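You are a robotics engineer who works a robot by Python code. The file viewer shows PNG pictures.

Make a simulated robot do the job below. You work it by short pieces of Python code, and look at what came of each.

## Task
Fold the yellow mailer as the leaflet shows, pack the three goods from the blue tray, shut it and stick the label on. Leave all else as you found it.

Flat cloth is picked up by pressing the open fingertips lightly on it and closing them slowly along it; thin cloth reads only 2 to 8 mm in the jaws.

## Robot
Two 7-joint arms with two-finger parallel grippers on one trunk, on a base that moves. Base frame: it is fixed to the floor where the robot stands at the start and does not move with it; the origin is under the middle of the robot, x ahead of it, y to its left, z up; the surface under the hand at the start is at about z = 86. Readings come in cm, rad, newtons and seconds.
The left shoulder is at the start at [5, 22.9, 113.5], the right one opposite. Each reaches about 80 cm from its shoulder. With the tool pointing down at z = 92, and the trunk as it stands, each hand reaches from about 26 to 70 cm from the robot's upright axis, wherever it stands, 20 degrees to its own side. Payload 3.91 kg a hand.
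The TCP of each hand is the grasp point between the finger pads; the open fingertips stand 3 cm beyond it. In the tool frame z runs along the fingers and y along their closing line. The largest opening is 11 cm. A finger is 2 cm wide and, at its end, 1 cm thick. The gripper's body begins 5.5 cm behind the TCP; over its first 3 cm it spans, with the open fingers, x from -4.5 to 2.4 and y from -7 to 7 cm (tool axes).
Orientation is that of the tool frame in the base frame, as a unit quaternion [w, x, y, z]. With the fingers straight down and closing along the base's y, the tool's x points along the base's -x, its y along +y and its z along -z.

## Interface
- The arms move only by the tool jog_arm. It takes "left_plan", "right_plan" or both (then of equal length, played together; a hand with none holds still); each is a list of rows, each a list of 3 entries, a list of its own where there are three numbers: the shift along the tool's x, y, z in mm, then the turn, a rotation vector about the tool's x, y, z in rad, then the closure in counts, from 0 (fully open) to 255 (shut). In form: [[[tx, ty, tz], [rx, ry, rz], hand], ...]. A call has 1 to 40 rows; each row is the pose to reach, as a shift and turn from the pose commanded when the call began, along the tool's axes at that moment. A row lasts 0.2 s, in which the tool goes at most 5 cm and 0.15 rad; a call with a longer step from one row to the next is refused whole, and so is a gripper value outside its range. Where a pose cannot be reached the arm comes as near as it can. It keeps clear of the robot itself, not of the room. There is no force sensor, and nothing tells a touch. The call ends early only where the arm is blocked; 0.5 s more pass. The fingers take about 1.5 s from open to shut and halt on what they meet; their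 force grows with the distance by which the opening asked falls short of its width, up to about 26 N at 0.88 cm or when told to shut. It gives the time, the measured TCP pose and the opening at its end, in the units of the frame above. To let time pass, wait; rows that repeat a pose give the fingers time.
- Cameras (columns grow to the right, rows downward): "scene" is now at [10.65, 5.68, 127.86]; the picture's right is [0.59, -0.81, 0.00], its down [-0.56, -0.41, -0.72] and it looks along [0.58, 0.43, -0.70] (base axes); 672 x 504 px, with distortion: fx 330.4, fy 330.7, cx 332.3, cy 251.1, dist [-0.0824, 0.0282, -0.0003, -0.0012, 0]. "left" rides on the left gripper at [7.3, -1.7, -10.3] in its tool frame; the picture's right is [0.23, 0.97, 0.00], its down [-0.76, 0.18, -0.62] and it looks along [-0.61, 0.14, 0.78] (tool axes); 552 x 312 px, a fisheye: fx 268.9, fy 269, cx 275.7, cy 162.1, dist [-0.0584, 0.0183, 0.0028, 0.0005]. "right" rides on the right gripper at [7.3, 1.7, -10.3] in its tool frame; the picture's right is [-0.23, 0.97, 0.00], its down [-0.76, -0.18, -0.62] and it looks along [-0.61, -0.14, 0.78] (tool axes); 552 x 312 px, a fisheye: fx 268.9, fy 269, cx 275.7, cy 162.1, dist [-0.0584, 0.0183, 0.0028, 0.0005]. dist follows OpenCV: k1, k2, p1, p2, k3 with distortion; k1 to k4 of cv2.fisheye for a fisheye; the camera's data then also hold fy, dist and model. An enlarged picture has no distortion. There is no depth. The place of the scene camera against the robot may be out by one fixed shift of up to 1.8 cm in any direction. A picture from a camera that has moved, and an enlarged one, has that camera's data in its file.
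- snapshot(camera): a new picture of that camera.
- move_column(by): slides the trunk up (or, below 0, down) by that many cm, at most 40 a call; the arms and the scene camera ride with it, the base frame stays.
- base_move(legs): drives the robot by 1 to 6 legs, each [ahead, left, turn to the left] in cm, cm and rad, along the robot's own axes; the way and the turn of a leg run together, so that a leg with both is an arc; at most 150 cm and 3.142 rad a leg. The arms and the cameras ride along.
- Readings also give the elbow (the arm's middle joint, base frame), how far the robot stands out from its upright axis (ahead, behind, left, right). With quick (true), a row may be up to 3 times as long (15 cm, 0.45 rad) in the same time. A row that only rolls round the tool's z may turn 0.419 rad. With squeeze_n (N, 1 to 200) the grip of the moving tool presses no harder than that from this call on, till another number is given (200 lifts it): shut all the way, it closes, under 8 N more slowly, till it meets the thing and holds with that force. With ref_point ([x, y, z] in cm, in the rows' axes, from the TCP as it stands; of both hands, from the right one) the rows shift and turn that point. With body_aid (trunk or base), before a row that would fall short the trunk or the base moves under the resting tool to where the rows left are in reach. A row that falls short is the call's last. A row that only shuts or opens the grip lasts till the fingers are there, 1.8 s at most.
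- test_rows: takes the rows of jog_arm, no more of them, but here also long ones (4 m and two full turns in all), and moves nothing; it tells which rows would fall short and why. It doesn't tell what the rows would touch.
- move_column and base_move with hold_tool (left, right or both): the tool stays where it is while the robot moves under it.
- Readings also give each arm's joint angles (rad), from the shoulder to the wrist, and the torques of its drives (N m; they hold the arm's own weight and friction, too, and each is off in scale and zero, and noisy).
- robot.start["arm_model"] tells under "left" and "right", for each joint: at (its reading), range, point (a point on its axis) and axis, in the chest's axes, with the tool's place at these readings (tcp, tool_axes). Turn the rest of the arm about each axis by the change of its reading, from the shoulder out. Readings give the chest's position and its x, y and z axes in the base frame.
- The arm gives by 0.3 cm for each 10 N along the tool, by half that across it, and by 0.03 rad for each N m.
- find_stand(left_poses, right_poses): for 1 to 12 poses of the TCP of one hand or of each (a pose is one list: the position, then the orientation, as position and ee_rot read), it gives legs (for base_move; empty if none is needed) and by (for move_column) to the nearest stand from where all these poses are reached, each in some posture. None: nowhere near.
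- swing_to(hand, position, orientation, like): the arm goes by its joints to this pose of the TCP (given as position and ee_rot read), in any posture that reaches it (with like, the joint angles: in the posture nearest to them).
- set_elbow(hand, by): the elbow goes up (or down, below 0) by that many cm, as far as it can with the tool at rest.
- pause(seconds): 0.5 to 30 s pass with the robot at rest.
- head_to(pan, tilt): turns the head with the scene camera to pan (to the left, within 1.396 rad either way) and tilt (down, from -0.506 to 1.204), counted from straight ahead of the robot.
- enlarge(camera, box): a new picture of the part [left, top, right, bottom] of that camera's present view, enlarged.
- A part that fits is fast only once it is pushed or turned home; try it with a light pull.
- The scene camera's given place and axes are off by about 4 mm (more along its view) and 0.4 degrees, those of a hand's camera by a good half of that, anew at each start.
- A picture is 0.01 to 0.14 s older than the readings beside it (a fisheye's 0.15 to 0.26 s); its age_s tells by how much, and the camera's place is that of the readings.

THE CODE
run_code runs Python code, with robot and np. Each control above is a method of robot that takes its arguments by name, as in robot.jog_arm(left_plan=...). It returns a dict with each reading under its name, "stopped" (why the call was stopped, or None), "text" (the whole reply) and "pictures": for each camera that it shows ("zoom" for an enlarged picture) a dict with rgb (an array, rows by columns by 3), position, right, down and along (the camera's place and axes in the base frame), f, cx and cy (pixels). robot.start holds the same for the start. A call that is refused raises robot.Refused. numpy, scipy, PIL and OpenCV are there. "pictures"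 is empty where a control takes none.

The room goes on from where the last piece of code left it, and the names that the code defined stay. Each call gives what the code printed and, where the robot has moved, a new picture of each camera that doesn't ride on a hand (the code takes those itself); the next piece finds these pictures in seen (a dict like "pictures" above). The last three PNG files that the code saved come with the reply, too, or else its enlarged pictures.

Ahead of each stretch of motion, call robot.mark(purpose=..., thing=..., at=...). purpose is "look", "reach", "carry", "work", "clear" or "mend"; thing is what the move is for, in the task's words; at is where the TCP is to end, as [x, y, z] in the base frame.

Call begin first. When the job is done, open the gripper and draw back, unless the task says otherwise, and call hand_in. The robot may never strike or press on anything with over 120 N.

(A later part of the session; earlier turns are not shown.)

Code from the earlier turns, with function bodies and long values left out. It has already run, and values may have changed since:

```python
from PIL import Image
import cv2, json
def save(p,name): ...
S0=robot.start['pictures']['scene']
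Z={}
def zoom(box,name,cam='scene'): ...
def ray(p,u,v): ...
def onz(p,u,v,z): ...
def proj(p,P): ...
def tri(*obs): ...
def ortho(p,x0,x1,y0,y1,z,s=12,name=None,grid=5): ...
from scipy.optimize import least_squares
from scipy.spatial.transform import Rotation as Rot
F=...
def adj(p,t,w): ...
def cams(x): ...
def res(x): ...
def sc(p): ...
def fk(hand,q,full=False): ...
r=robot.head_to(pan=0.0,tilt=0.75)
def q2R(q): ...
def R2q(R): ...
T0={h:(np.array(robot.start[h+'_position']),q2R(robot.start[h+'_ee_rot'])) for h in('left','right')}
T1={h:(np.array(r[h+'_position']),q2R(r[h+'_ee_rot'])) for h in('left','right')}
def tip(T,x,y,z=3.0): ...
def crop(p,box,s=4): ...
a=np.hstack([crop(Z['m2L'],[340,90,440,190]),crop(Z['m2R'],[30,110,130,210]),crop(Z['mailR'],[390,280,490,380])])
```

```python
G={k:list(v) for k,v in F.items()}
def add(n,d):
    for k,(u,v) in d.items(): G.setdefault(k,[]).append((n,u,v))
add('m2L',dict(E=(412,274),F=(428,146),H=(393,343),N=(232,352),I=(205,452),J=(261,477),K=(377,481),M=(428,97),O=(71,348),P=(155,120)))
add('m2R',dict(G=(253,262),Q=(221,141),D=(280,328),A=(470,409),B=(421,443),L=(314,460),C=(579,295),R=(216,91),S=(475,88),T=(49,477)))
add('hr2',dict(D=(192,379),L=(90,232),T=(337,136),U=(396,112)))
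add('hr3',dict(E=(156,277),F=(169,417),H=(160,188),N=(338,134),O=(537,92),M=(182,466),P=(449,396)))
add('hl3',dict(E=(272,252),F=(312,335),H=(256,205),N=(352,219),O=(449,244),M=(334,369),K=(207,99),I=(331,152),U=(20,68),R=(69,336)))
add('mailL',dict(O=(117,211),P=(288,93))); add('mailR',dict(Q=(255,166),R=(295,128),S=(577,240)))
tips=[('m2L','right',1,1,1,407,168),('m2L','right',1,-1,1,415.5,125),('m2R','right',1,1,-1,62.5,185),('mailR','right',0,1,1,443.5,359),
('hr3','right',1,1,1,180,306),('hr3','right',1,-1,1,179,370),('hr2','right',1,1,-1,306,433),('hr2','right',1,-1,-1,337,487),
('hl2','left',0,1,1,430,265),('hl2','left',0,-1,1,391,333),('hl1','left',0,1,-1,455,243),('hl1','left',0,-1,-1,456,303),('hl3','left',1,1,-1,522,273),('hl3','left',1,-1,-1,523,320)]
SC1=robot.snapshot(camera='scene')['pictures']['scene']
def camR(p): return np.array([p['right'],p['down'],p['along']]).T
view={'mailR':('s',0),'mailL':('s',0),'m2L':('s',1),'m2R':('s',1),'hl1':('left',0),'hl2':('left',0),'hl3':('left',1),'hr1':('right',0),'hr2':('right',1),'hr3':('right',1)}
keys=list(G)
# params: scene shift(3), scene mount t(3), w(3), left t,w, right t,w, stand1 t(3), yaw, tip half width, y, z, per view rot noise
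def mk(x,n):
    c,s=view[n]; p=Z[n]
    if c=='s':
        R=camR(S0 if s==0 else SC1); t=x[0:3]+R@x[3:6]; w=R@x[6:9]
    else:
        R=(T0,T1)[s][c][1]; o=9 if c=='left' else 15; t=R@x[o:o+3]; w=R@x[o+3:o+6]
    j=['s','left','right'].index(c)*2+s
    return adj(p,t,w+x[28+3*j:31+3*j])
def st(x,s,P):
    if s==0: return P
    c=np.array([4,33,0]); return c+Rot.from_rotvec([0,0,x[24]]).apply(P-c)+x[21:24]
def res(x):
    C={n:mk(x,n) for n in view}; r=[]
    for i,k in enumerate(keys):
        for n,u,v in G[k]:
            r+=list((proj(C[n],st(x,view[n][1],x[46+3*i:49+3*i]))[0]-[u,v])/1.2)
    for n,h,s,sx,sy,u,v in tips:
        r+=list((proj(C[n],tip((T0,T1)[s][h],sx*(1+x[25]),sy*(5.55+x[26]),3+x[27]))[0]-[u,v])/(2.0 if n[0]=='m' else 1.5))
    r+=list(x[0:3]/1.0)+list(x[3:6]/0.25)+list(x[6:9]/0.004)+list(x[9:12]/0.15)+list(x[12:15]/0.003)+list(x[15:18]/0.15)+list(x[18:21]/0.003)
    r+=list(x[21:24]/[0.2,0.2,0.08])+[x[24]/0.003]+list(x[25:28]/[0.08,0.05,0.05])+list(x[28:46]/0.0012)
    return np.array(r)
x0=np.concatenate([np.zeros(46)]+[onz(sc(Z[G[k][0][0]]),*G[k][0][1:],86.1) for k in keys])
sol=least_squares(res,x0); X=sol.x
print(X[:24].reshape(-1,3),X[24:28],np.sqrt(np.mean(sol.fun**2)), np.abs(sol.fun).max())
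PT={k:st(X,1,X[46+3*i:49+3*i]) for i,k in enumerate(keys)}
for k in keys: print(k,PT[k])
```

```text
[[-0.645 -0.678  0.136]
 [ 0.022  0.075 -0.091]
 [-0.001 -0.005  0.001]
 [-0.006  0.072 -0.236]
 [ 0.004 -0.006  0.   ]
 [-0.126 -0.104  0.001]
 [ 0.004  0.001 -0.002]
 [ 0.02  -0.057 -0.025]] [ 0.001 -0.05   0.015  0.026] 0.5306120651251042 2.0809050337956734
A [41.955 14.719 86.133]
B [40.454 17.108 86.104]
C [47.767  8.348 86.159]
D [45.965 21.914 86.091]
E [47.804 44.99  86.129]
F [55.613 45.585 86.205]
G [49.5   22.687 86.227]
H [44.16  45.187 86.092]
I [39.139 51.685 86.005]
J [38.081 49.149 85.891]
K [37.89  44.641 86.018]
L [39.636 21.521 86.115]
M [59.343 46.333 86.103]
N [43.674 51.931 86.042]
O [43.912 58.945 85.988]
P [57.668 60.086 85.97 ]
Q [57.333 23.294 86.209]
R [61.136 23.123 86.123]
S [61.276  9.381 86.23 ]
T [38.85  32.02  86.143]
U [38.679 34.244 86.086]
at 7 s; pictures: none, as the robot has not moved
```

```python
CAL=X.copy()
SCR=camR(SC1)
def fix(p,cam='scene',ref=None):
    # ref: rotation of the scene camera (unzoomed) or of the tool
    if cam=='scene':
        R=SCR if ref is None else ref
        return adj(p,CAL[0:3]+R@CAL[3:6],R@(CAL[6:9]+SCR.T@CAL[31:34]))
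    o=9 if cam=='left' else 15
    return adj(p,ref@CAL[o:o+3],ref@CAL[o+3:o+6])
BX=dict(c=np.array([52.65,34.14,85.8]),a=np.radians(4.4))
def Rz(a): return Rot.from_rotvec([0,0,a]).as_matrix()
def Rx(a): return Rot.from_rotvec([a,0,0]).as_matrix()
def Ry(a): return Rot.from_rotvec([0,a,0]).as_matrix()
def W(p): return BX['c']+np.array(p,float)@Rz(BX['a']).T
def B(P): return (np.array(P,float)-BX['c'])@Rz(BX['a'])
def orthoB(p,u0,u1,v0,v1,z,s=20,name=None,grid=2,gain=1):
    us=np.arange(u1,u0,-1/s); vs=np.arange(v1,v0,-1/s)
    U,V=np.meshgrid(us,vs,indexing='ij')
    P=W(np.stack([U.ravel(),V.ravel(),np.full(U.size,z)],1))
    uv=proj(p,P).reshape(U.shape+(2,)).astype(np.float32)
    im=cv2.remap(np.ascontiguousarray(p['rgb']),uv[...,0],uv[...,1],cv2.INTER_CUBIC)
    im=np.clip(im*float(gain),0,255).astype(np.uint8)
    for x in np.arange(np.ceil(u0/grid)*grid,u1,grid):
        r=int(round((u1-x)*s)); cv2.putText(im,'%g'%x,(2,r+4),0,0.4,(255,255,255),1)
        for y in np.arange(np.ceil(v0/grid)*grid,v1,grid):
            c=int(round((v1-y)*s)); cv2.drawMarker(im,(c,r),(0,0,255),cv2.MARKER_CROSS,3,1)
    for y in np.arange(np.ceil(v0/grid)*grid,v1,grid):
        c=int(round((v1-y)*s)); cv2.putText(im,'%g'%y,(c-8,12),0,0.4,(255,255,255),1)
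    if name: Image.fromarray(im).save(name+'.png')
    return im
for k in keys: print(k,B(PT[k]))
m0=fix(Z['mail'],ref=camR(S0))
orthoB(m0,-17,37,-28,28,0.3,s=20,name='o1')
orthoB(fix(Z['m2R']),-16,17,-28,-4,0.3,s=30,name='o2');
```

```text
A [-12.153 -18.543   0.333]
B [-13.467 -16.046   0.304]
C [ -6.847 -25.341   0.359]
D [ -7.603 -11.677   0.291]
E [-4.    11.19   0.329]
F [ 3.833 11.184  0.405]
G [ -4.019 -11.178   0.427]
H [-7.617 11.666  0.292]
I [-12.125  18.529   0.205]
J [-13.375  16.082   0.091]
K [-13.911  11.603   0.218]
L [-13.943 -11.583   0.315]
M [ 7.609 11.643  0.303]
N [-7.585 18.427  0.242]
O [-6.809 25.402  0.188]
P [ 6.994 25.484  0.17 ]
Q [  3.837 -11.174   0.409]
R [  7.615 -11.635   0.323]
S [  6.701 -25.348   0.43 ]
T [-13.922  -1.055   0.343]
U [-13.922   1.176   0.286]
at 7 s; pictures: o1.png, o2.png
```

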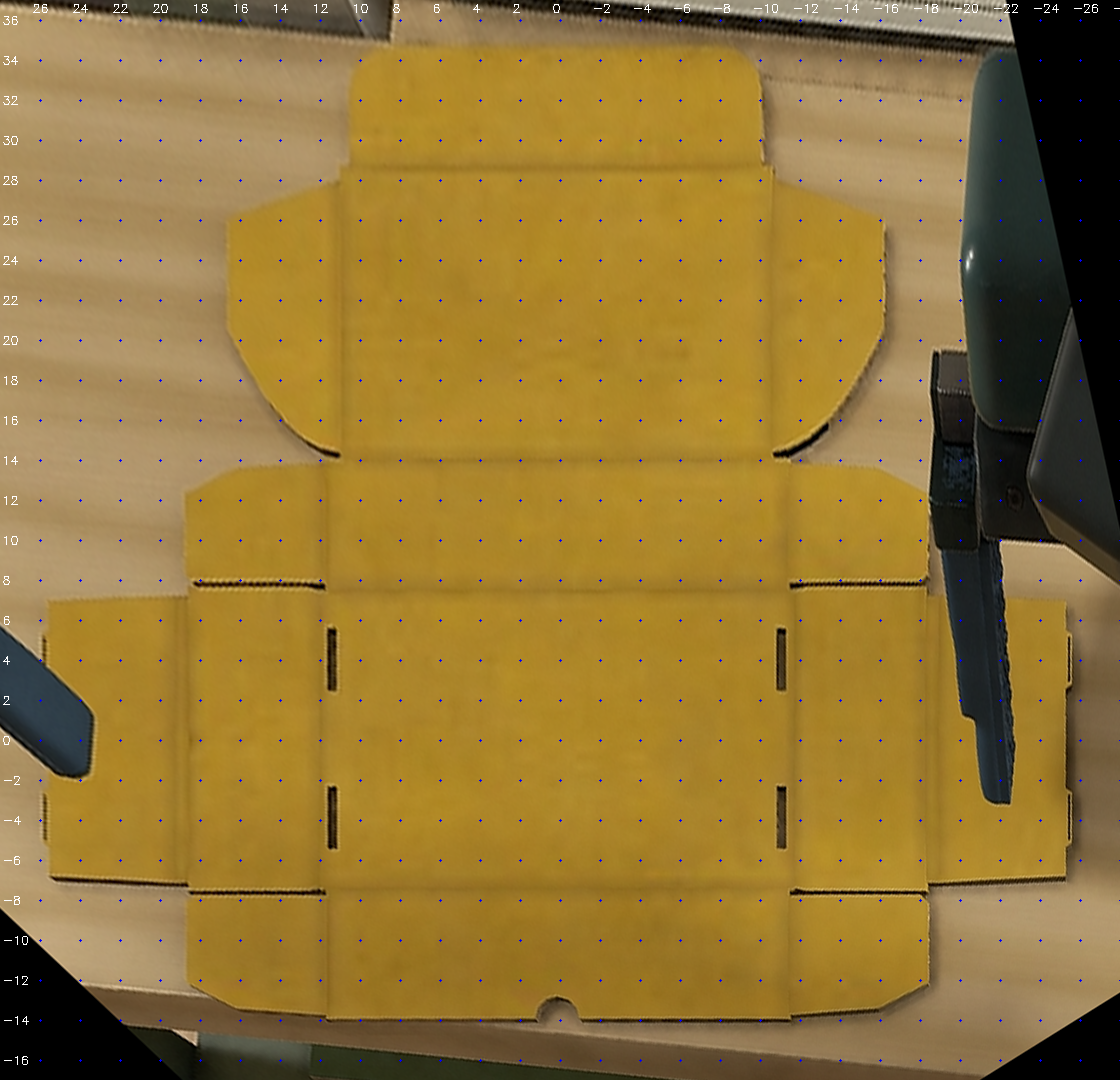

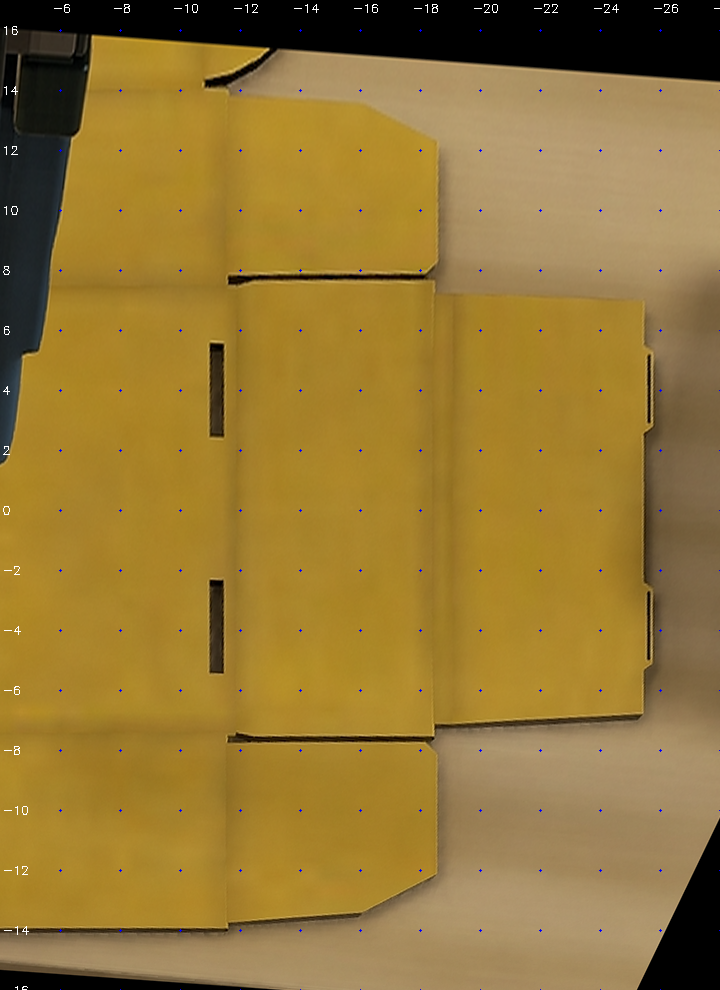

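```python
p=zoom([30,170,100,260],'hl4','left')
Image.fromarray(p['rgb'][::-1,::-1]).save('hl4.png')
s=robot.snapshot(camera='left')['pictures']['left']; save(s,'left.png')
```

```text
at 7 s; pictures: hl4.png, left.png
```

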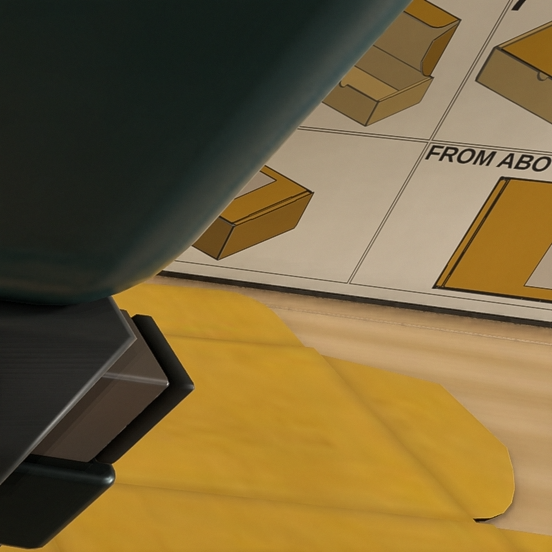

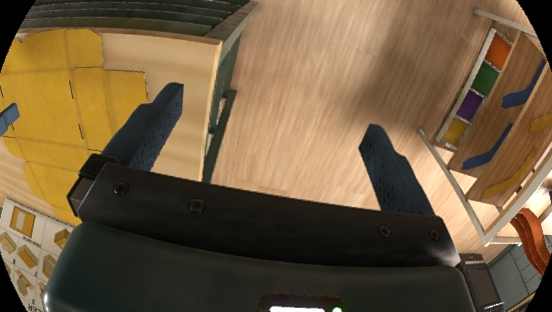

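```python
p=zoom([4,175,58,255],'hl4','left')
Image.fromarray(p['rgb'][::-1,::-1]).save('hl4.png')
```

```text
at 7 s; pictures: hl4.png
```

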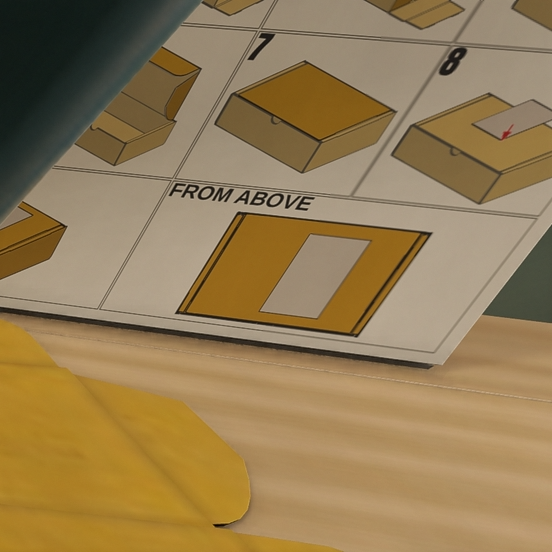

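```python
Hm=cv2.getPerspectiveTransform(np.float32([[237,212],[432,232],[356,336],[176,313]]),np.float32([[7.6,12],[7.6,-12],[-7.6,-12],[-7.6,12]]))
print(cv2.perspectiveTransform(np.float32([[[310,234],[371,240],[319,319],[261,312]]]),Hm))
from scipy.spatial.transform import Slerp
from scipy.interpolate import PchipInterpolator
D0=np.diag([-1.,1,-1]); rad=np.radians
def ori(yaw=0,lu=0,lv=0,box=True):
    # yaw about vertical; lu: top of the hand leans to +u; lv: top of the hand leans to +v (degrees)
    return (Rz(BX['a']) if box else np.eye(3))@Ry(rad(lu))@Rx(-rad(lv))@Rz(rad(yaw))@D0
def cnt(w): return float(np.clip(255*(1-w/11.0),0,255))
CMD={h:[T1[h][0].copy(),T1[h][1].copy(),11.0] for h in T1}
LAST=dict(r)
def pose(p,R,w,off=(0,0,0),box=True):
    P=W(p) if box else np.array(p,float)
    return [P-R@np.array(off,float),R,float(w)]
def interp(start,wps,v=14,om=0.55,gv=7.0,smooth=True,n=None,ease=True):
    # wps: list of [P,R,w] or [P,R,w,speed]; returns one pose for each 0.2 s
    pts=[start]+list(wps); t=[0]
    for a,b in zip(pts[:-1],pts[1:]):
        s=b[3] if len(b)>3 else v
        d=max(np.linalg.norm(b[0]-a[0])/s,Rot.from_matrix(a[1].T@b[1]).magnitude()/om,abs(b[2]-a[2])/gv,0.02)
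        t.append(t[-1]+d)
    t=np.array(t); T=t[-1]
    Ps=np.array([p[0] for p in pts]); ws=np.array([p[2] for p in pts])
    qs=Rot.from_matrix([p[1] for p in pts]).as_quat()
    for i in range(1,len(qs)):
        if qs[i]@qs[i-1]<0: qs[i]*=-1
    Y=np.hstack([Ps,qs,ws[:,None]])
    f=PchipInterpolator(t,Y) if smooth and len(pts)>2 else (lambda s:np.stack([np.interp(s,t,Y[:,j]) for j in range(8)],1))
    N=n or max(1,int(np.ceil(T/0.2))+(1 if ease and T>0.6 else 0))
    while True:
        if ease and N>3:
            wts=np.ones(N); wts[0]=wts[-1]=0.5
        else: wts=np.ones(N)
        s=np.cumsum(wts)/wts.sum()*T
        y=f(np.minimum(s,T)); out=[[a[:3],Rot.from_quat(a[3:7]).as_matrix(),float(a[7])] for a in y]
        al=[start]+out
        if all(np.linalg.norm(b[0]-a[0])<4.8 and Rot.from_matrix(a[1].T@b[1]).magnitude()<0.145 for a,b in zip(al[:-1],al[1:])): return out
        N+=1
def rows(h,ps,base=None):
    P0,R0,_=base or CMD[h]
    return [[(10*R0.T@(p[0]-P0)).tolist(),Rot.from_matrix(R0.T@p[1]).as_rotvec().tolist(),cnt(p[2])] for p in ps]
def meas(h,r=None):
    r=r or LAST; return np.array(r[h+'_position']),q2R(r[h+'_ee_rot'])
def report(hs=('left','right')):
    for h in hs:
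        P,R=meas(h); e=P-CMD[h][0]
        print(h,'box',B(P).round(2),'err(box)',(e@Rz(BX['a'])).round(2),'rot err',(Rot.from_matrix(R@CMD[h][1].T).as_rotvec()@Rz(BX['a'])).round(3),'w',LAST[h+'_width'],'q',LAST[h+'_joint angles'],'elbow',LAST[h+'_elbow'],'tq',LAST[h+'_joint torques'])
    print('t',LAST['time_s'],'chest',LAST['chest position'])
def run(left=None,right=None,quiet=False,**kw):
    global LAST
    pl={h:list(p) for h,p in(('left',left),('right',right)) if p}
    N=max(len(p) for p in pl.values())
    for h in pl: pl[h]+=[pl[h][-1]]*(N-len(pl[h]))
    for i in range(0,N,40):
        r=robot.jog_arm(**{h+'_plan':rows(h,p[i:i+40]) for h,p in pl.items()},**kw); LAST=r
        for h,p in pl.items(): CMD[h]=list(p[i:i+40][-1][:3])
        extra=[l for l in r['text'].split('\n') if not l.startswith(('left_','right_','time_s','trunk travel','robot x','stands out','chest ','head pan'))]
        if extra: print(extra)
        if r['stopped']:
            print('STOPPED',r['stopped']); report(); raise RuntimeError('stopped')
    if not quiet: report(list(pl))
    return r
def test(left=None,right=None):
    pl={h:list(p) for h,p in(('left',left),('right',right)) if p}
    N=max(len(p) for p in pl.values())
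    for h in pl: pl[h]+=[pl[h][-1]]*(N-len(pl[h]))
    idx=np.unique(np.linspace(0,N-1,min(N,40)).round().astype(int))
    t=robot.test_rows(**{h+'_plan':rows(h,[p[i] for i in idx]) for h,p in pl.items()}); print(N,t['text'])
def mark(purpose,thing,p): robot.mark(purpose=purpose,thing=thing,at=[round(float(x),1) for x in p[0]])
# holder
Rh=ori(0,-20,0)
def holdR(z,u=0,v=-4.3,R=Rh,w=11): return pose([u,v,z],R,w,off=(1,0,3))
def lifter(u,z,phi,w=9,v=10):
    R=ori(-90,-phi,0)
    s=1 if (R@[0,1,0])[0]<0 else -1
    return pose([u,v,z],R,w,off=(0,s*w/2,3))
pr=interp(CMD['right'],[holdR(4),holdR(0.8)+[6]])
pl=interp(CMD['left'],[lifter(-15.2,8,6,v=14),lifter(-15,1.5,6)+[8]],v=18)
print(len(pr),len(pl)); test(pl,pr)
```

```text
[[[ 5.689  1.657]
  [ 5.749 -5.838]
  [-5.843 -6.201]
  [-5.879  1.382]]]
9 24
24 every row is in reach
at 7 s; pictures: scene
```

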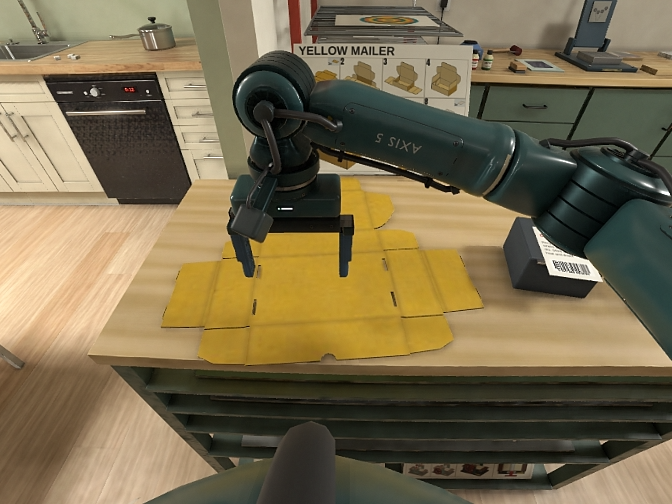

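```python
pr=interp(CMD['right'],[holdR(4),holdR(0.9)+[6],holdR(-0.1)+[2]])
pl=interp(CMD['left'],[lifter(-15.2,8,6,v=14),lifter(-14.8,1.2,6)+[8]],v=18)
mark('reach','front wall of the yellow mailer',pl[-1])
run(pl,pr);
```

```text
["left joints allow a turn about the tool's z of: [2.967, -3.142]", "right joints allow a turn about the tool's z of: [5.411, -1.222]"]
left box [-10.72   9.99   4.78] err(box) [-0.08 -0.01  0.13] rot err [-0.001  0.003 -0.002] w 9.02 q [1.307, 0.63, -1.419, 2.121, 1.285, -1.672, -0.045] elbow [34.3, 72.33, 106.6] tq [11.68, 0.26, 5.13, 1.2, -0.06, -0.02, 0.02]
right box [-0.02 -4.27  3.69] err(box) [0.07 0.03 0.63] rot err [ 0.    -0.005  0.   ] w 11.0 q [1.396, 0.379, -1.552, 1.731, -2.075, 1.454, -1.838] elbow [38.23, 0.57, 108.3] tq [10.27, 0.35, 2.6, 0.36, 0.4, -0.61, 0.2]
t 11.7 chest [3.87, 32.89, 113.22]
at 12 s; pictures: scene
```

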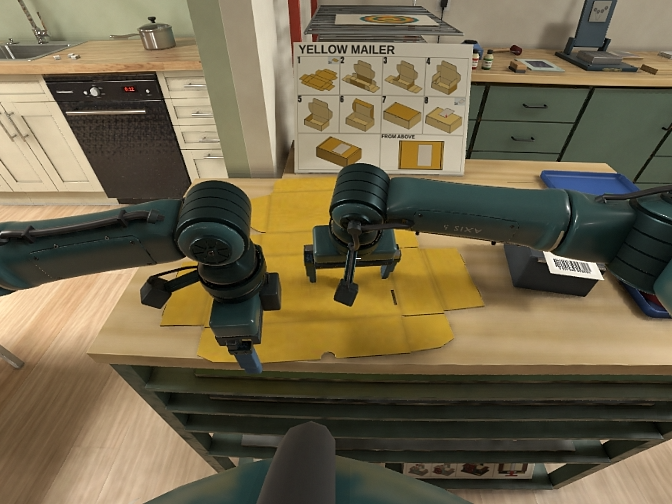

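```python
def shot(cam,box=None,name=None):
    if box is None: p=robot.snapshot(camera=cam)['pictures'][cam]
    else: p=robot.enlarge(camera=cam,box=list(box))['pictures']['zoom']
    if cam=='scene':
        ref=camR(robot.snapshot(camera='scene')['pictures']['scene']); p=fix(p,ref=ref)
    else: p=fix(p,cam,meas(cam)[1])
    if name: Z[name]=p; save(p,name+'.png')
    return p
def draw(p,pts,name,col=(255,0,0),lines=None,gain=1.0):
    im=np.clip(p['rgb']*float(gain),0,255).astype(np.uint8).copy()
    for u,v in proj(p,pts): cv2.drawMarker(im,(int(round(u)),int(round(v))),col,cv2.MARKER_CROSS,7,1)
    Image.fromarray(im).save(name+'.png')
def tips(h):
    T=meas(h); w=LAST[h+'_width']/2+0.06
    return [tip(T,sx*0.96,sy*w) for sx in(1,-1) for sy in(1,-1)]
KP=np.array([B(PT[k]) for k in keys]); KP[:,2]=0.3
p=shot('left',None,'left')
p=shot('left',[130,30,420,250],'a'); draw(p,list(W(KP))+tips('left'),'a')
p=shot('scene',[215,325,295,385],'b'); draw(p,list(W(KP))+tips('left'),'b')
p=shot('right',[130,30,420,250],'c'); draw(p,list(W(KP))+tips('right')+tips('left'),'c')
print(B(tips('left')),B(tips('right')))
for h in('left','right'):
    P,R=fk(h,LAST[h+'_joint angles']); print(h,B(np.array(LAST['chest position'])+np.array(LAST['chest axes']).T@P))
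```

```text
[[ -5.862  10.94    2.26 ]
 [-14.954  10.956   1.33 ]
 [ -5.865   9.02    2.262]
 [-14.958   9.036   1.332]] [[ 0.119  1.29   0.545]
 [ 0.124 -9.83   0.541]
 [ 1.92   1.291  1.211]
 [ 1.925 -9.829  1.207]]
left [-10.674   9.978   4.805]
right [-0.046 -4.219  3.597]
at 12 s; pictures: a.png, b.png, c.png
```

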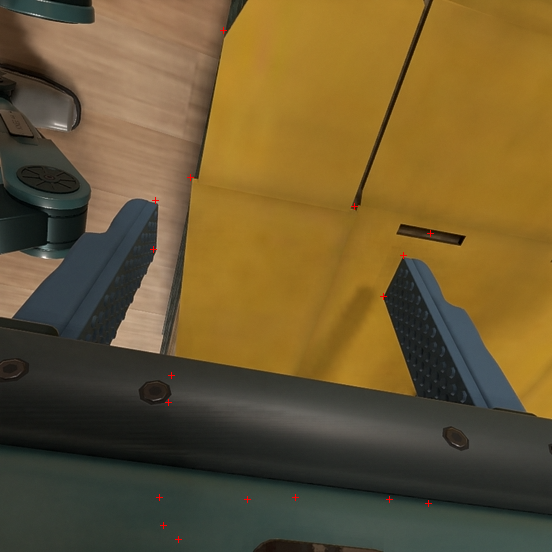

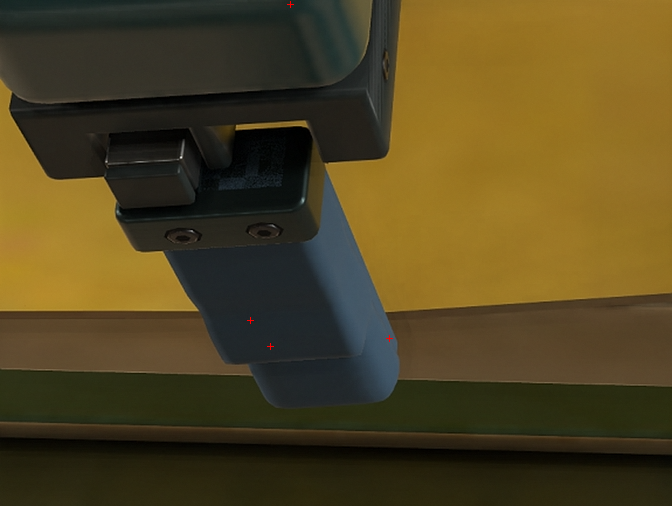

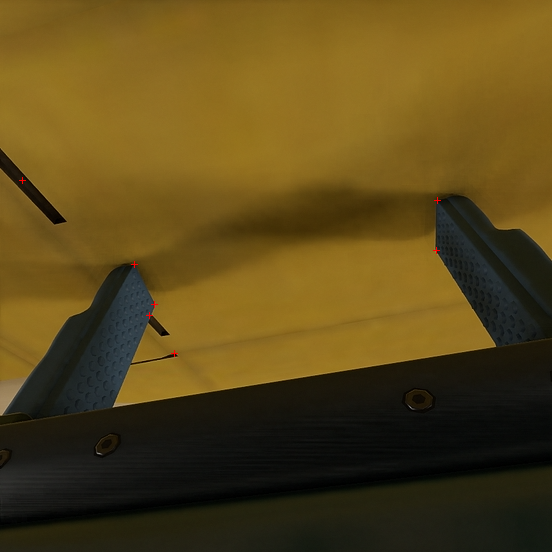

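```python
CMD['left'][0]=CMD['left'][0]+Rz(BX['a'])@np.array([-0.05,0,0.14])
ZT=0.45
def wall_tip(th,phi,s,L=6.53,pre=0.0,t=0.15):
    # returns (d,z): pad's tip edge, d outward from the crease; edge of the flap lies s above the tip on the pad
    th=rad(th);ph=rad(phi)
    d=(L-pre)*np.cos(th)+t*np.sin(th); z=ZT-0.15+(L-pre)*np.sin(th)-t*np.cos(th)*0
    return d-s*np.sin(ph), z-s*np.cos(ph)
def front(th,phi,s,pre):
    d,z=wall_tip(th,phi,s,pre=pre); return lifter(-7.4-d,z,phi)
w=[lifter(-14.5,0.05,6)+[3],front(0,6,0.3,0.12)+[1.5]]
pl=interp(CMD['left'],w,ease=False)
w=[front(5,7,0.3,0.2),front(12,10,0.3,0.22),front(20,14,0.35,0.2),front(28,18,0.45,0.15),front(36,20,0.7,0.1)]
pl+=interp(pl[-1],w,v=2.5)
mark('work','front wall of the yellow mailer',pl[-1])
run(pl)
p=shot('left',[130,30,420,250],'a'); draw(p,list(W(KP))+tips('left'),'a')
```

```text
["left joints allow a turn about the tool's z of: [3.142, -3.142]"]
left box [-9.28 10.05  7.82] err(box) [-0.03  0.05  0.04] rot err [-0.002 -0.001  0.002] w 9.02 q [1.363, 0.637, -1.426, 2.236, 1.101, -1.709, 0.037] elbow [34.43, 72.58, 107.95] tq [11.94, -0.03, 4.78, 0.95, -0.32, -0.12, 0.04]
t 15.1 chest [3.88, 32.9, 113.22]
at 15 s; pictures: scene, a.png
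```

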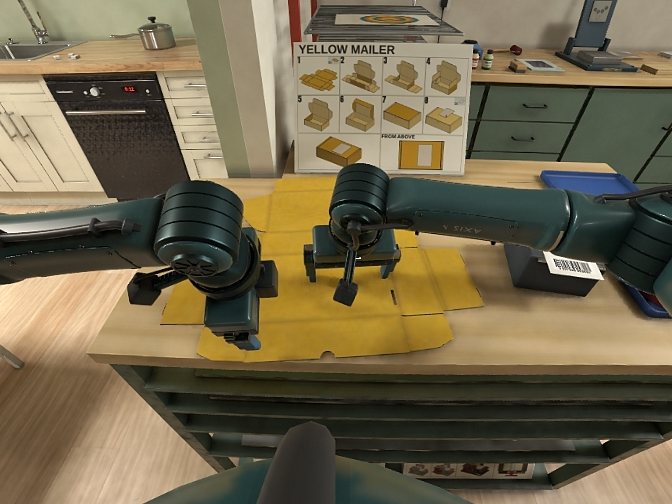

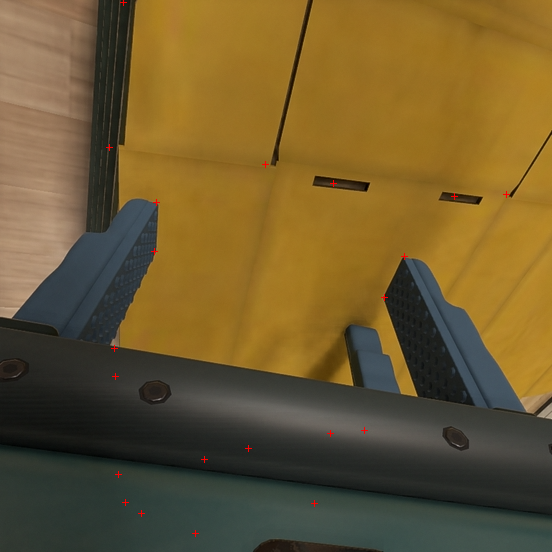

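```python
a=Z['a']
for nm,uv in dict(H=(276,164),M=(512,196),E=(341,184),F=(461,198),K=(119,146)).items(): print(nm,B(onz(a,*uv,86.1)),B(PT[nm]))
p=shot('scene',[330,280,500,380],'b'); draw(p,list(W(KP)),'b')
p=shot('scene',[150,290,300,380],'c'); draw(p,list(W(KP)),'c')
p=shot('left',[190,80,260,150],'d')
```

```text
H [-7.125 11.731  0.3  ] [-7.617 11.666  0.292]
M [ 8.188 11.567  0.3  ] [ 7.609 11.643  0.303]
E [-3.561 11.168  0.3  ] [-4.    11.19   0.329]
F [ 4.373 11.121  0.3  ] [ 3.833 11.184  0.405]
K [-13.56  11.68   0.3 ] [-13.911  11.603   0.218]
at 15 s; pictures: b.png, c.png, d.png
```

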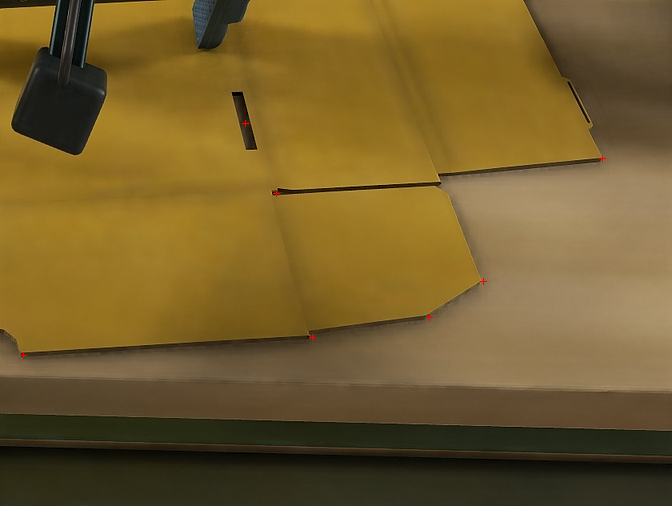

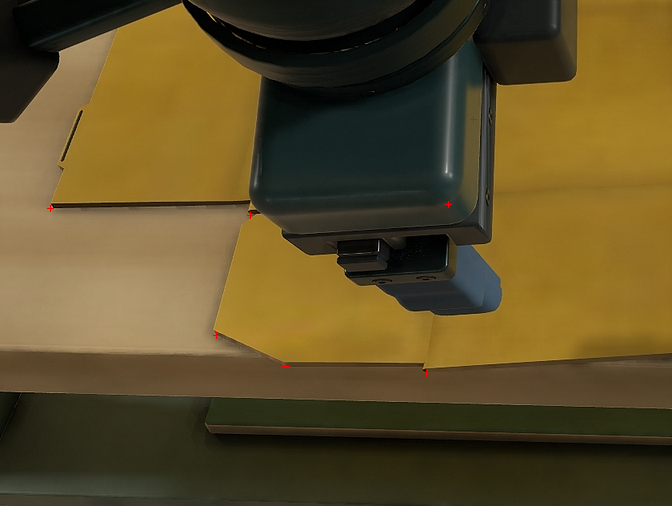

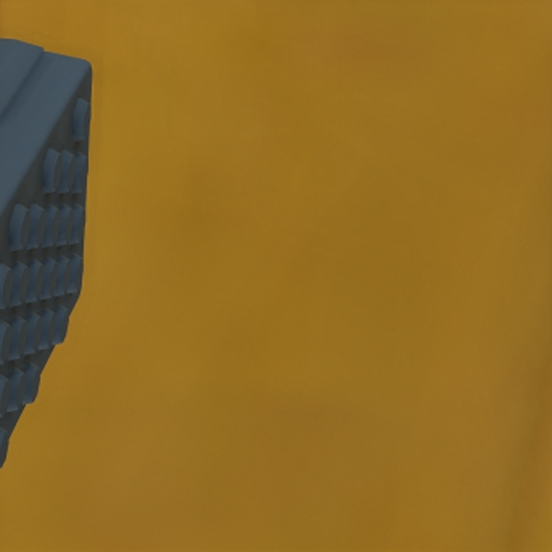

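```python
pr=interp(CMD['right'],[holdR(-0.05,u=-3)+[3]])
pl=interp(CMD['left'],[lifter(-18,3,26),lifter(-18.6,0.8,30)+[6],lifter(-17.6,-1.3,30)+[5]],v=9)
mark('mend','front wall of the yellow mailer',pl[-1])
test(pl,pr)
run(pl,pr)
p=shot('left',[130,30,420,250],'a')
p=shot('scene',[330,270,500,390],'b')
```

```text
9 every row is in reach
["left joints allow a turn about the tool's z of: [4.189, -2.967]", "right joints allow a turn about the tool's z of: [5.411, -1.396]"]
left box [-15.24   9.96   3.45] err(box) [-0.04 -0.04 -0.1 ] rot err [-0.002  0.001  0.   ] w 9.02 q [1.335, 0.581, -1.714, 2.461, 0.749, -1.754, 0.358] elbow [34.82, 71.08, 106.69] tq [9.89, -0.14, 4.5, 1.86, -0.31, -0.17, -0.02]
right box [-2.69 -4.27  3.62] err(box) [0.4  0.03 0.51] rot err [ 0.    -0.013  0.   ] w 10.98 q [1.388, 0.407, -1.564, 1.845, -2.108, 1.482, -1.752] elbow [38.07, -0.35, 108.18] tq [7.13, -0.08, 0.88, 2.21, 2.34, -0.19, 0.17]
t 17.3 chest [3.99, 32.78, 113.39]
at 17 s; pictures: scene, a.png, b.png
```

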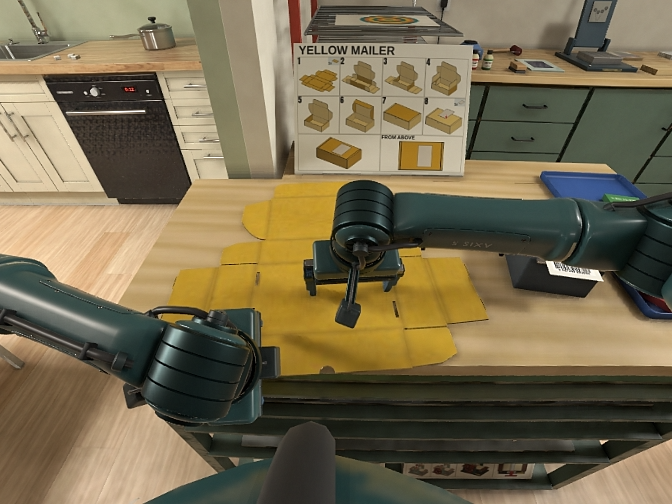

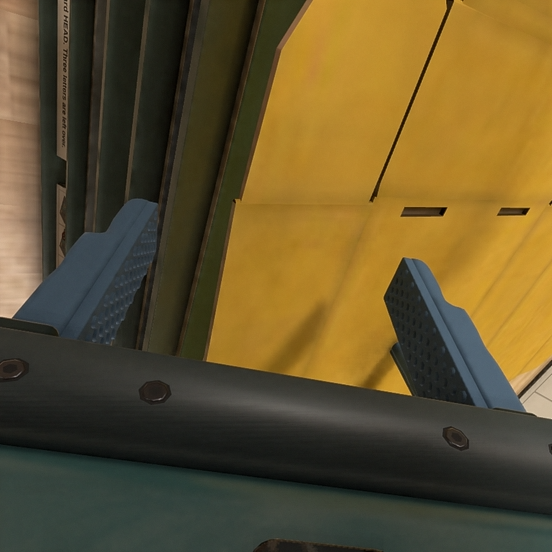

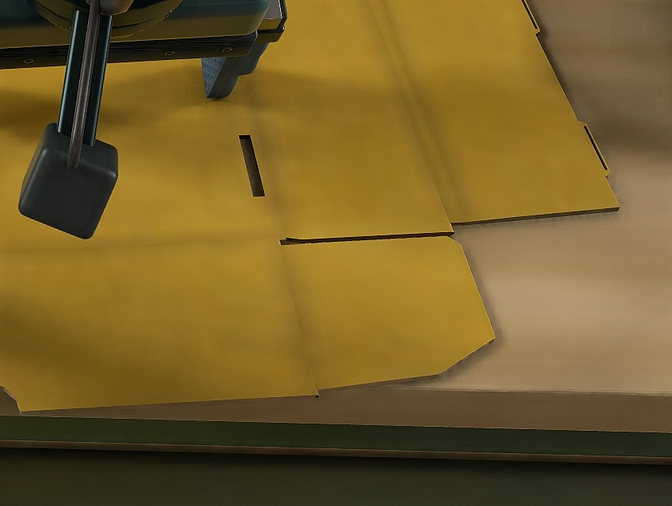

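```python
MP=dict(H=(-7.61,11.65),M=(7.61,11.65),E=(-3.93,11.18),F=(3.85,11.18),K=(-13.92,11.59),D=(-7.61,-11.65),R=(7.61,-11.65),G=(-3.93,-11.18),Q=(3.85,-11.18),L=(-13.92,-11.59),C=(-6.83,-25.37),O=(-6.83,25.37),A=(-12.14,-18.54),T=(-13.92,-1.1),S=(6.83,-25.37),P=(6.83,25.37))
def fitbox(obs,z=86.27,upd=True):
    # obs: (picture,u,v,(bu,bv[,bz]))
    def f(x):
        r=[]
        for p,u,v,m in obs:
            m=MP[m] if isinstance(m,str) else m
            zz=z if len(m)==2 else 86.0+m[2]
            P=onz(p,u,v,zz)[:2]; Q=x[:2]+Rz(x[2])[:2,:2]@np.array(m[:2]); r+=list(P-Q)
        return r
    s=least_squares(f,[*BX['c'][:2],BX['a']])
    print('box',s.x[:2],np.degrees(s.x[2]),'res',s.fun.reshape(-1,2).round(2).tolist())
    if upd: BX['c']=np.array([s.x[0],s.x[1],86.0]); BX['a']=s.x[2]
a,b=Z['a'],Z['b']
fitbox([(a,372,201,'H'),(a,423,212,'E'),(a,513,211,'F'),(a,234,199,'K'),(b,251,166,'G'),(b,281,241,'D'),(b,318,396,'L'),(b,619,208,'C'),(b,495,338,'A'),(b,20,412,'T')])
print(B(tips('left')),B(tips('right')))
print('table edge',B(onz(b,660,396,86)),B(onz(b,380,390,86)),B(onz(shot('scene'),90,355,86)))
```

```text
box [50.452 34.183] 3.8938724959808235 res [[0.09, -0.01], [-0.09, -0.05], [-0.27, -0.05], [0.16, 0.06], [0.0, -0.04], [0.06, -0.0], [0.0, 0.02], [-0.05, 0.03], [0.03, 0.03], [0.07, 0.0]]
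[[ -7.69   10.642   2.929]
 [-15.61   10.561  -1.632]
 [ -7.673   8.722   2.933]
 [-15.593   8.641  -1.629]] [[ -0.344   1.07    0.275]
 [ -0.241 -10.03    0.274]
 [  1.451   1.086   0.955]
 [  1.555 -10.013   0.954]]
table edge [-14.53  -23.666   0.   ] [-13.695 -13.889   0.   ] [-9.392 34.108  0.   ]
at 17 s; pictures: none, as the robot has not moved
```

```python
TH=0.27
def edge_tip(th,phi,s,L=6.52):
    th=rad(th);ph=rad(phi)
    d=L*np.cos(th)+TH*np.sin(th); z=TH+L*np.sin(th)-TH*np.cos(th)
    return d-s*np.sin(ph), z-s*np.cos(ph)
def face_tip(th,r):
    th=rad(th); return r*np.cos(th)+TH*np.sin(th), TH+r*np.sin(th)-TH*np.cos(th)
def fr(dz,phi,w=9,v=8.5): return lifter(-7.4-dz[0],dz[1],phi,w=w,v=v)
w=[fr(edge_tip(0,30,1.5),30,v=9)+[5],fr(edge_tip(12,30,1.5),30),fr(edge_tip(27,28,1.5),28),fr(edge_tip(45,24,1.7),24),fr(edge_tip(62,18,2.0),18),fr(face_tip(80,4.4),10),fr(face_tip(95,4.4),4),fr(face_tip(110,4.4),0)]
pl=interp(CMD['left'],w,v=6,om=0.4)
pl+=[pl[-1]]
pl+=interp(pl[-1],[fr((4.5,4.0),0)],v=7)
mark('work','front wall of the yellow mailer',pl[-1])
test(pl)
run(pl)
p=shot('left',[130,30,420,250],'a')
p=shot('scene',[300,270,500,390],'b')
```

```text
21 every row is in reach
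["left joints allow a turn about the tool's z of: [2.793, -2.618]"]
left box [-7.42  8.55  6.85] err(box) [-0.02  0.05 -0.15] rot err [-0.003  0.     0.001] w 9.02 q [1.396, 0.585, -1.436, 2.004, 1.454, -1.662, -0.101] elbow [35.35, 71.4, 109.12] tq [12.21, 0.67, 5.49, 0.95, 0.09, -0.07, 0.04]
t 21.7 chest [3.99, 32.83, 113.72]
at 22 s; pictures: scene, a.png, b.png
```

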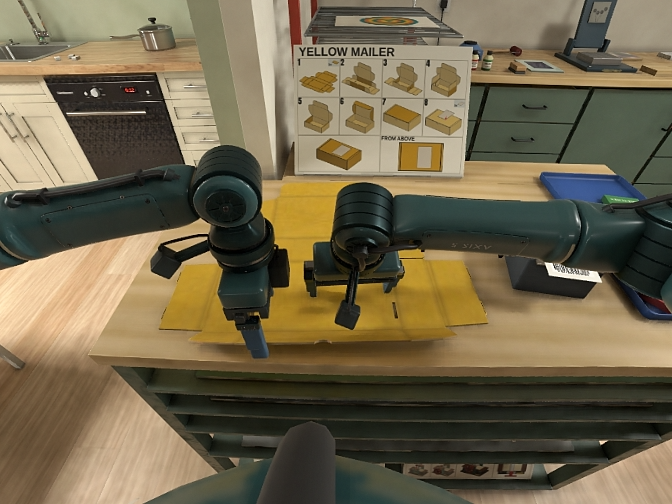

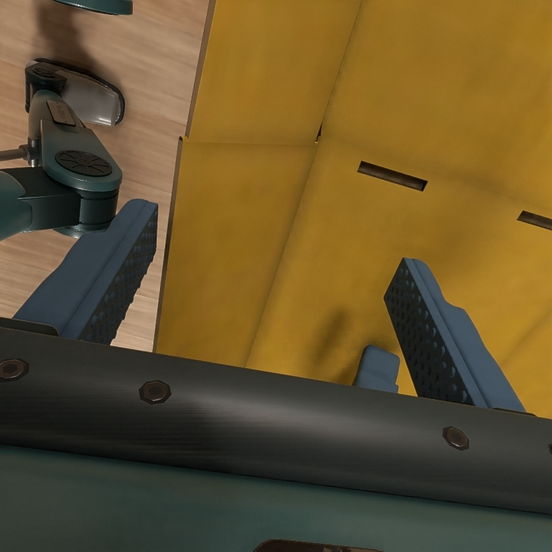

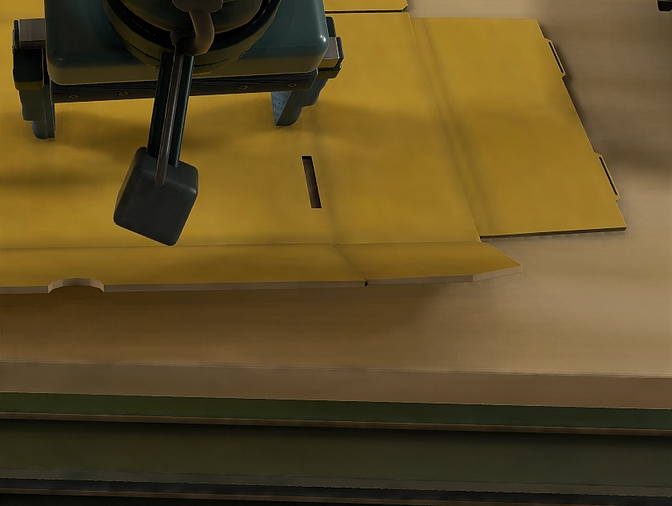

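```python
def hinge_fit(p,u,v,fn,lo=-30,hi=200):
    ths=np.arange(lo,hi,0.25); uv=proj(p,W([fn(rad(t)) for t in ths])); e=np.linalg.norm(uv-[u,v],axis=1); i=e.argmin(); return ths[i],round(float(e[i]),1)
a,b=Z['a'],Z['b']
fitbox([(a,393,176,'E'),(a,321,140,'H'),(b,311,182,'G'),(b,625,228,'C')],upd=False)
print(hinge_fit(a,184,137,lambda t:[-7.4-6.52*np.cos(t),11.59,TH+6.52*np.sin(t)]))
print(hinge_fit(b,365,281,lambda t:[-7.4-6.52*np.cos(t),-11.59,TH+6.52*np.sin(t)]))
print(B(tips('left')))
r=robot.pause(seconds=2); LAST=r
p=shot('left',[130,30,420,250],'a2')
```

```text
box [50.941 34.145] 1.431291406618399 res [[-0.14, 0.02], [0.13, 0.08], [0.01, -0.1], [0.01, -0.0]]
(np.float64(53.0), 27.9)
(np.float64(43.5), 11.9)
[[ -2.85    9.509   3.847]
 [-11.99    9.496   3.848]
 [ -2.848   7.589   3.852]
 [-11.988   7.576   3.853]]
at 24 s; pictures: scene, a2.png
```

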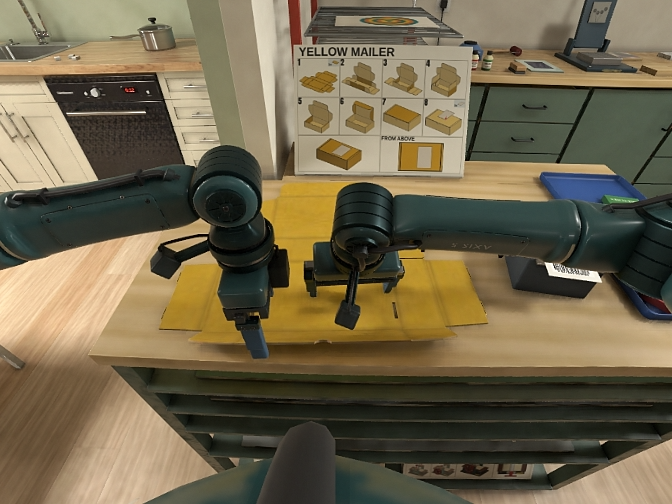

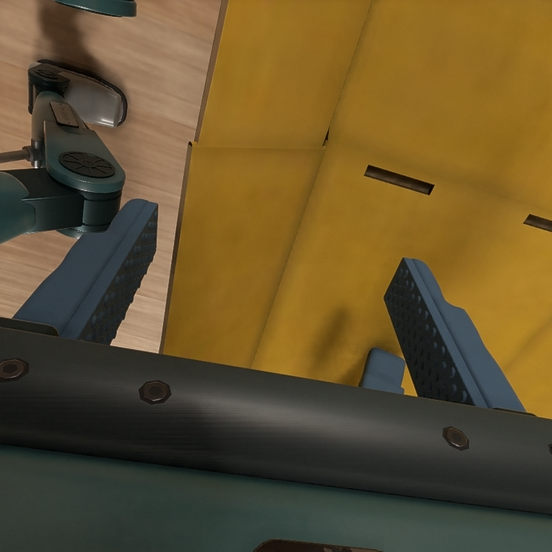

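```python
a=Z['a2']
p=shot('scene',[150,250,300,370],'c'); b=shot('scene',[300,270,500,390],'b')
p=shot('right',[130,30,420,250],'d')
report()
print(LAST['robot x, y, heading'])
```

```text
left box [-7.4   8.55  6.84] err(box) [ 0.    0.05 -0.16] rot err [-0.003  0.     0.004] w 9.02 q [1.396, 0.583, -1.436, 2.0, 1.456, -1.662, -0.103] elbow [35.35, 71.4, 109.12] tq [12.63, 0.41, 5.55, 0.87, 0.06, -0.07, 0.01]
right box [-0.5  -4.52  3.42] err(box) [ 0.36 -0.    0.51] rot err [ 0.001 -0.013 -0.003] w 11.03 q [1.382, 0.405, -1.567, 1.843, -2.114, 1.48, -1.747] elbow [37.54, -0.37, 108.33] tq [7.6, -0.34, 1.49, 2.63, 2.14, -0.47, 0.04]
t 23.7 chest [3.99, 32.83, 113.72]
[4.09, 32.79, 0.006]
at 24 s; pictures: c.png, b.png, d.png
```

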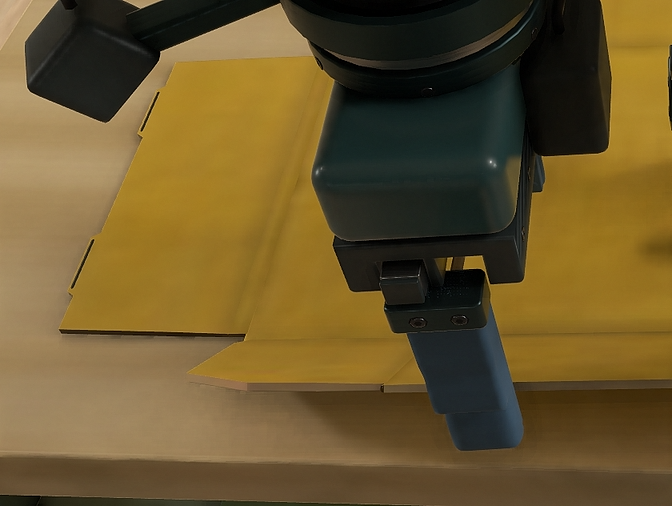

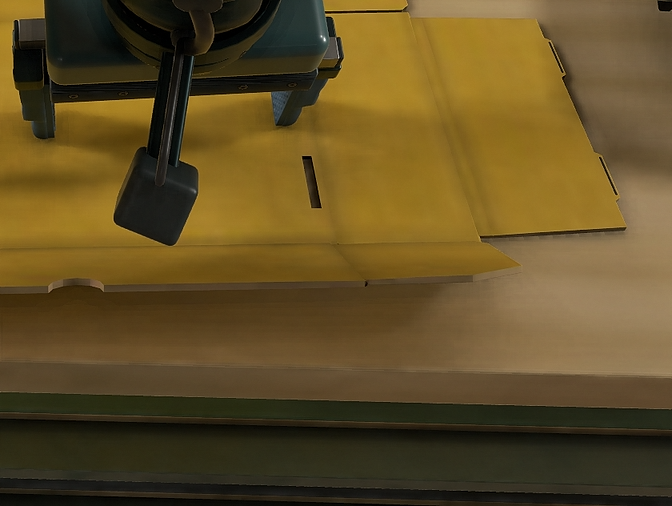

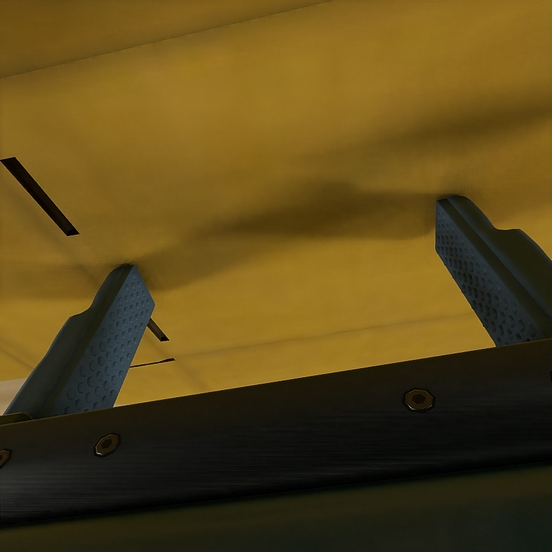

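```python
a,b,c,d=Z['a2'],Z['b'],Z['c'],Z['d']
fitbox([(a,399,180,'E'),(a,327,144,'H'),(b,311,182,'G'),(b,625,228,'C'),(c,59,330,'O'),(c,174,61,'P'),(b,536,19,'S'),(d,40,196,'G'),(d,174,359,'R')])
print(hinge_fit(a,193,142,lambda t:[-7.4-6.52*np.cos(t),11.59,TH+6.52*np.sin(t)]))
print(hinge_fit(b,365,281,lambda t:[-7.4-6.52*np.cos(t),-11.59,TH+6.52*np.sin(t)]))
print(hinge_fit(c,384,384,lambda t:[-7.4-6.52*np.cos(t),11.59,TH+6.52*np.sin(t)]))
print(B(tri((a,193,142),(c,384,384))[0]))
print(B(tips('left')),B(tips('right')))
```

```text
box [51.014 34.046] 1.2881060201016339 res [[0.09, 0.05], [0.32, 0.1], [-0.04, -0.01], [-0.01, 0.08], [-0.16, -0.19], [-0.06, -0.02], [0.09, -0.02], [-0.14, -0.04], [-0.09, 0.05]]
(np.float64(45.5), 6.0)
(np.float64(43.25), 2.0)
(np.float64(43.0), 6.1)
[-11.952  11.55    4.338]
[[ -3.822   9.53    3.837]
 [-12.95    9.076   3.838]
 [ -3.726   7.613   3.842]
 [-12.855   7.159   3.843]] [[-0.971  1.19   0.279]
 [-0.404 -9.945  0.27 ]
 [ 0.822  1.281  0.959]
 [ 1.389 -9.855  0.95 ]]
at 24 s; pictures: none, as the robot has not moved
```

```python
import time
Rh=ori(0,-20,0)
def holdR(z,u=0,v=-4.3,w=11,R=None): return pose([u,v,z],ori(0,-20,0) if R is None else R,w,off=(1,0,3))
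pr=interp(CMD['right'],[holdR(1.2,u=-0.3)+[5],holdR(1.4,u=3.0)+[9],holdR(0.6,u=4)+[6],holdR(-0.35,u=4)+[3]])
w=[fr(edge_tip(41,18,1.6),18)]
pl=interp(CMD['left'],w,n=len(pr))
w=[fr(edge_tip(52,20,1.6),20),fr(edge_tip(66,16,1.7),16),fr(face_tip(82,4.8),10),fr(face_tip(100,4.8),4),fr(face_tip(125,4.8),0),fr(face_tip(148,4.8),0)]
pl+=interp(pl[-1],w,v=6,om=0.4)
mark('work','front wall of the yellow mailer',pl[-1])
test(pl,pr)
run(pl,pr)
time.sleep(0.4)
p=shot('left',[130,30,420,250],'a')
p=shot('scene',[300,250,500,370],'b')
```

```text
19 every row is in reach
["left joints allow a turn about the tool's z of: [2.443, -2.269]", "right joints allow a turn about the tool's z of: [5.411, -1.222]"]
left box [0.7  8.32 6.41] err(box) [-0.32 -0.18  0.37] rot err [-0.001  0.01  -0.001] w 9.1 q [1.421, 0.483, -1.445, 1.609, 1.454, -1.635, -0.44] elbow [36.68, 68.7, 109.83] tq [12.81, 1.1, 4.56, -0.79, -1.17, 0.51, 0.08]
right box [ 3.94 -4.19  3.31] err(box) [0.03 0.11 0.5 ] rot err [-0.002 -0.009 -0.002] w 11.04 q [1.393, 0.346, -1.557, 1.632, -2.086, 1.435, -1.84] elbow [38.56, 1.24, 108.6] tq [9.41, -0.24, 2.19, 1.34, 1.26, -0.26, 0.04]
t 28.0 chest [3.84, 32.91, 113.81]
at 28 s; pictures: scene, a.png, b.png
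```

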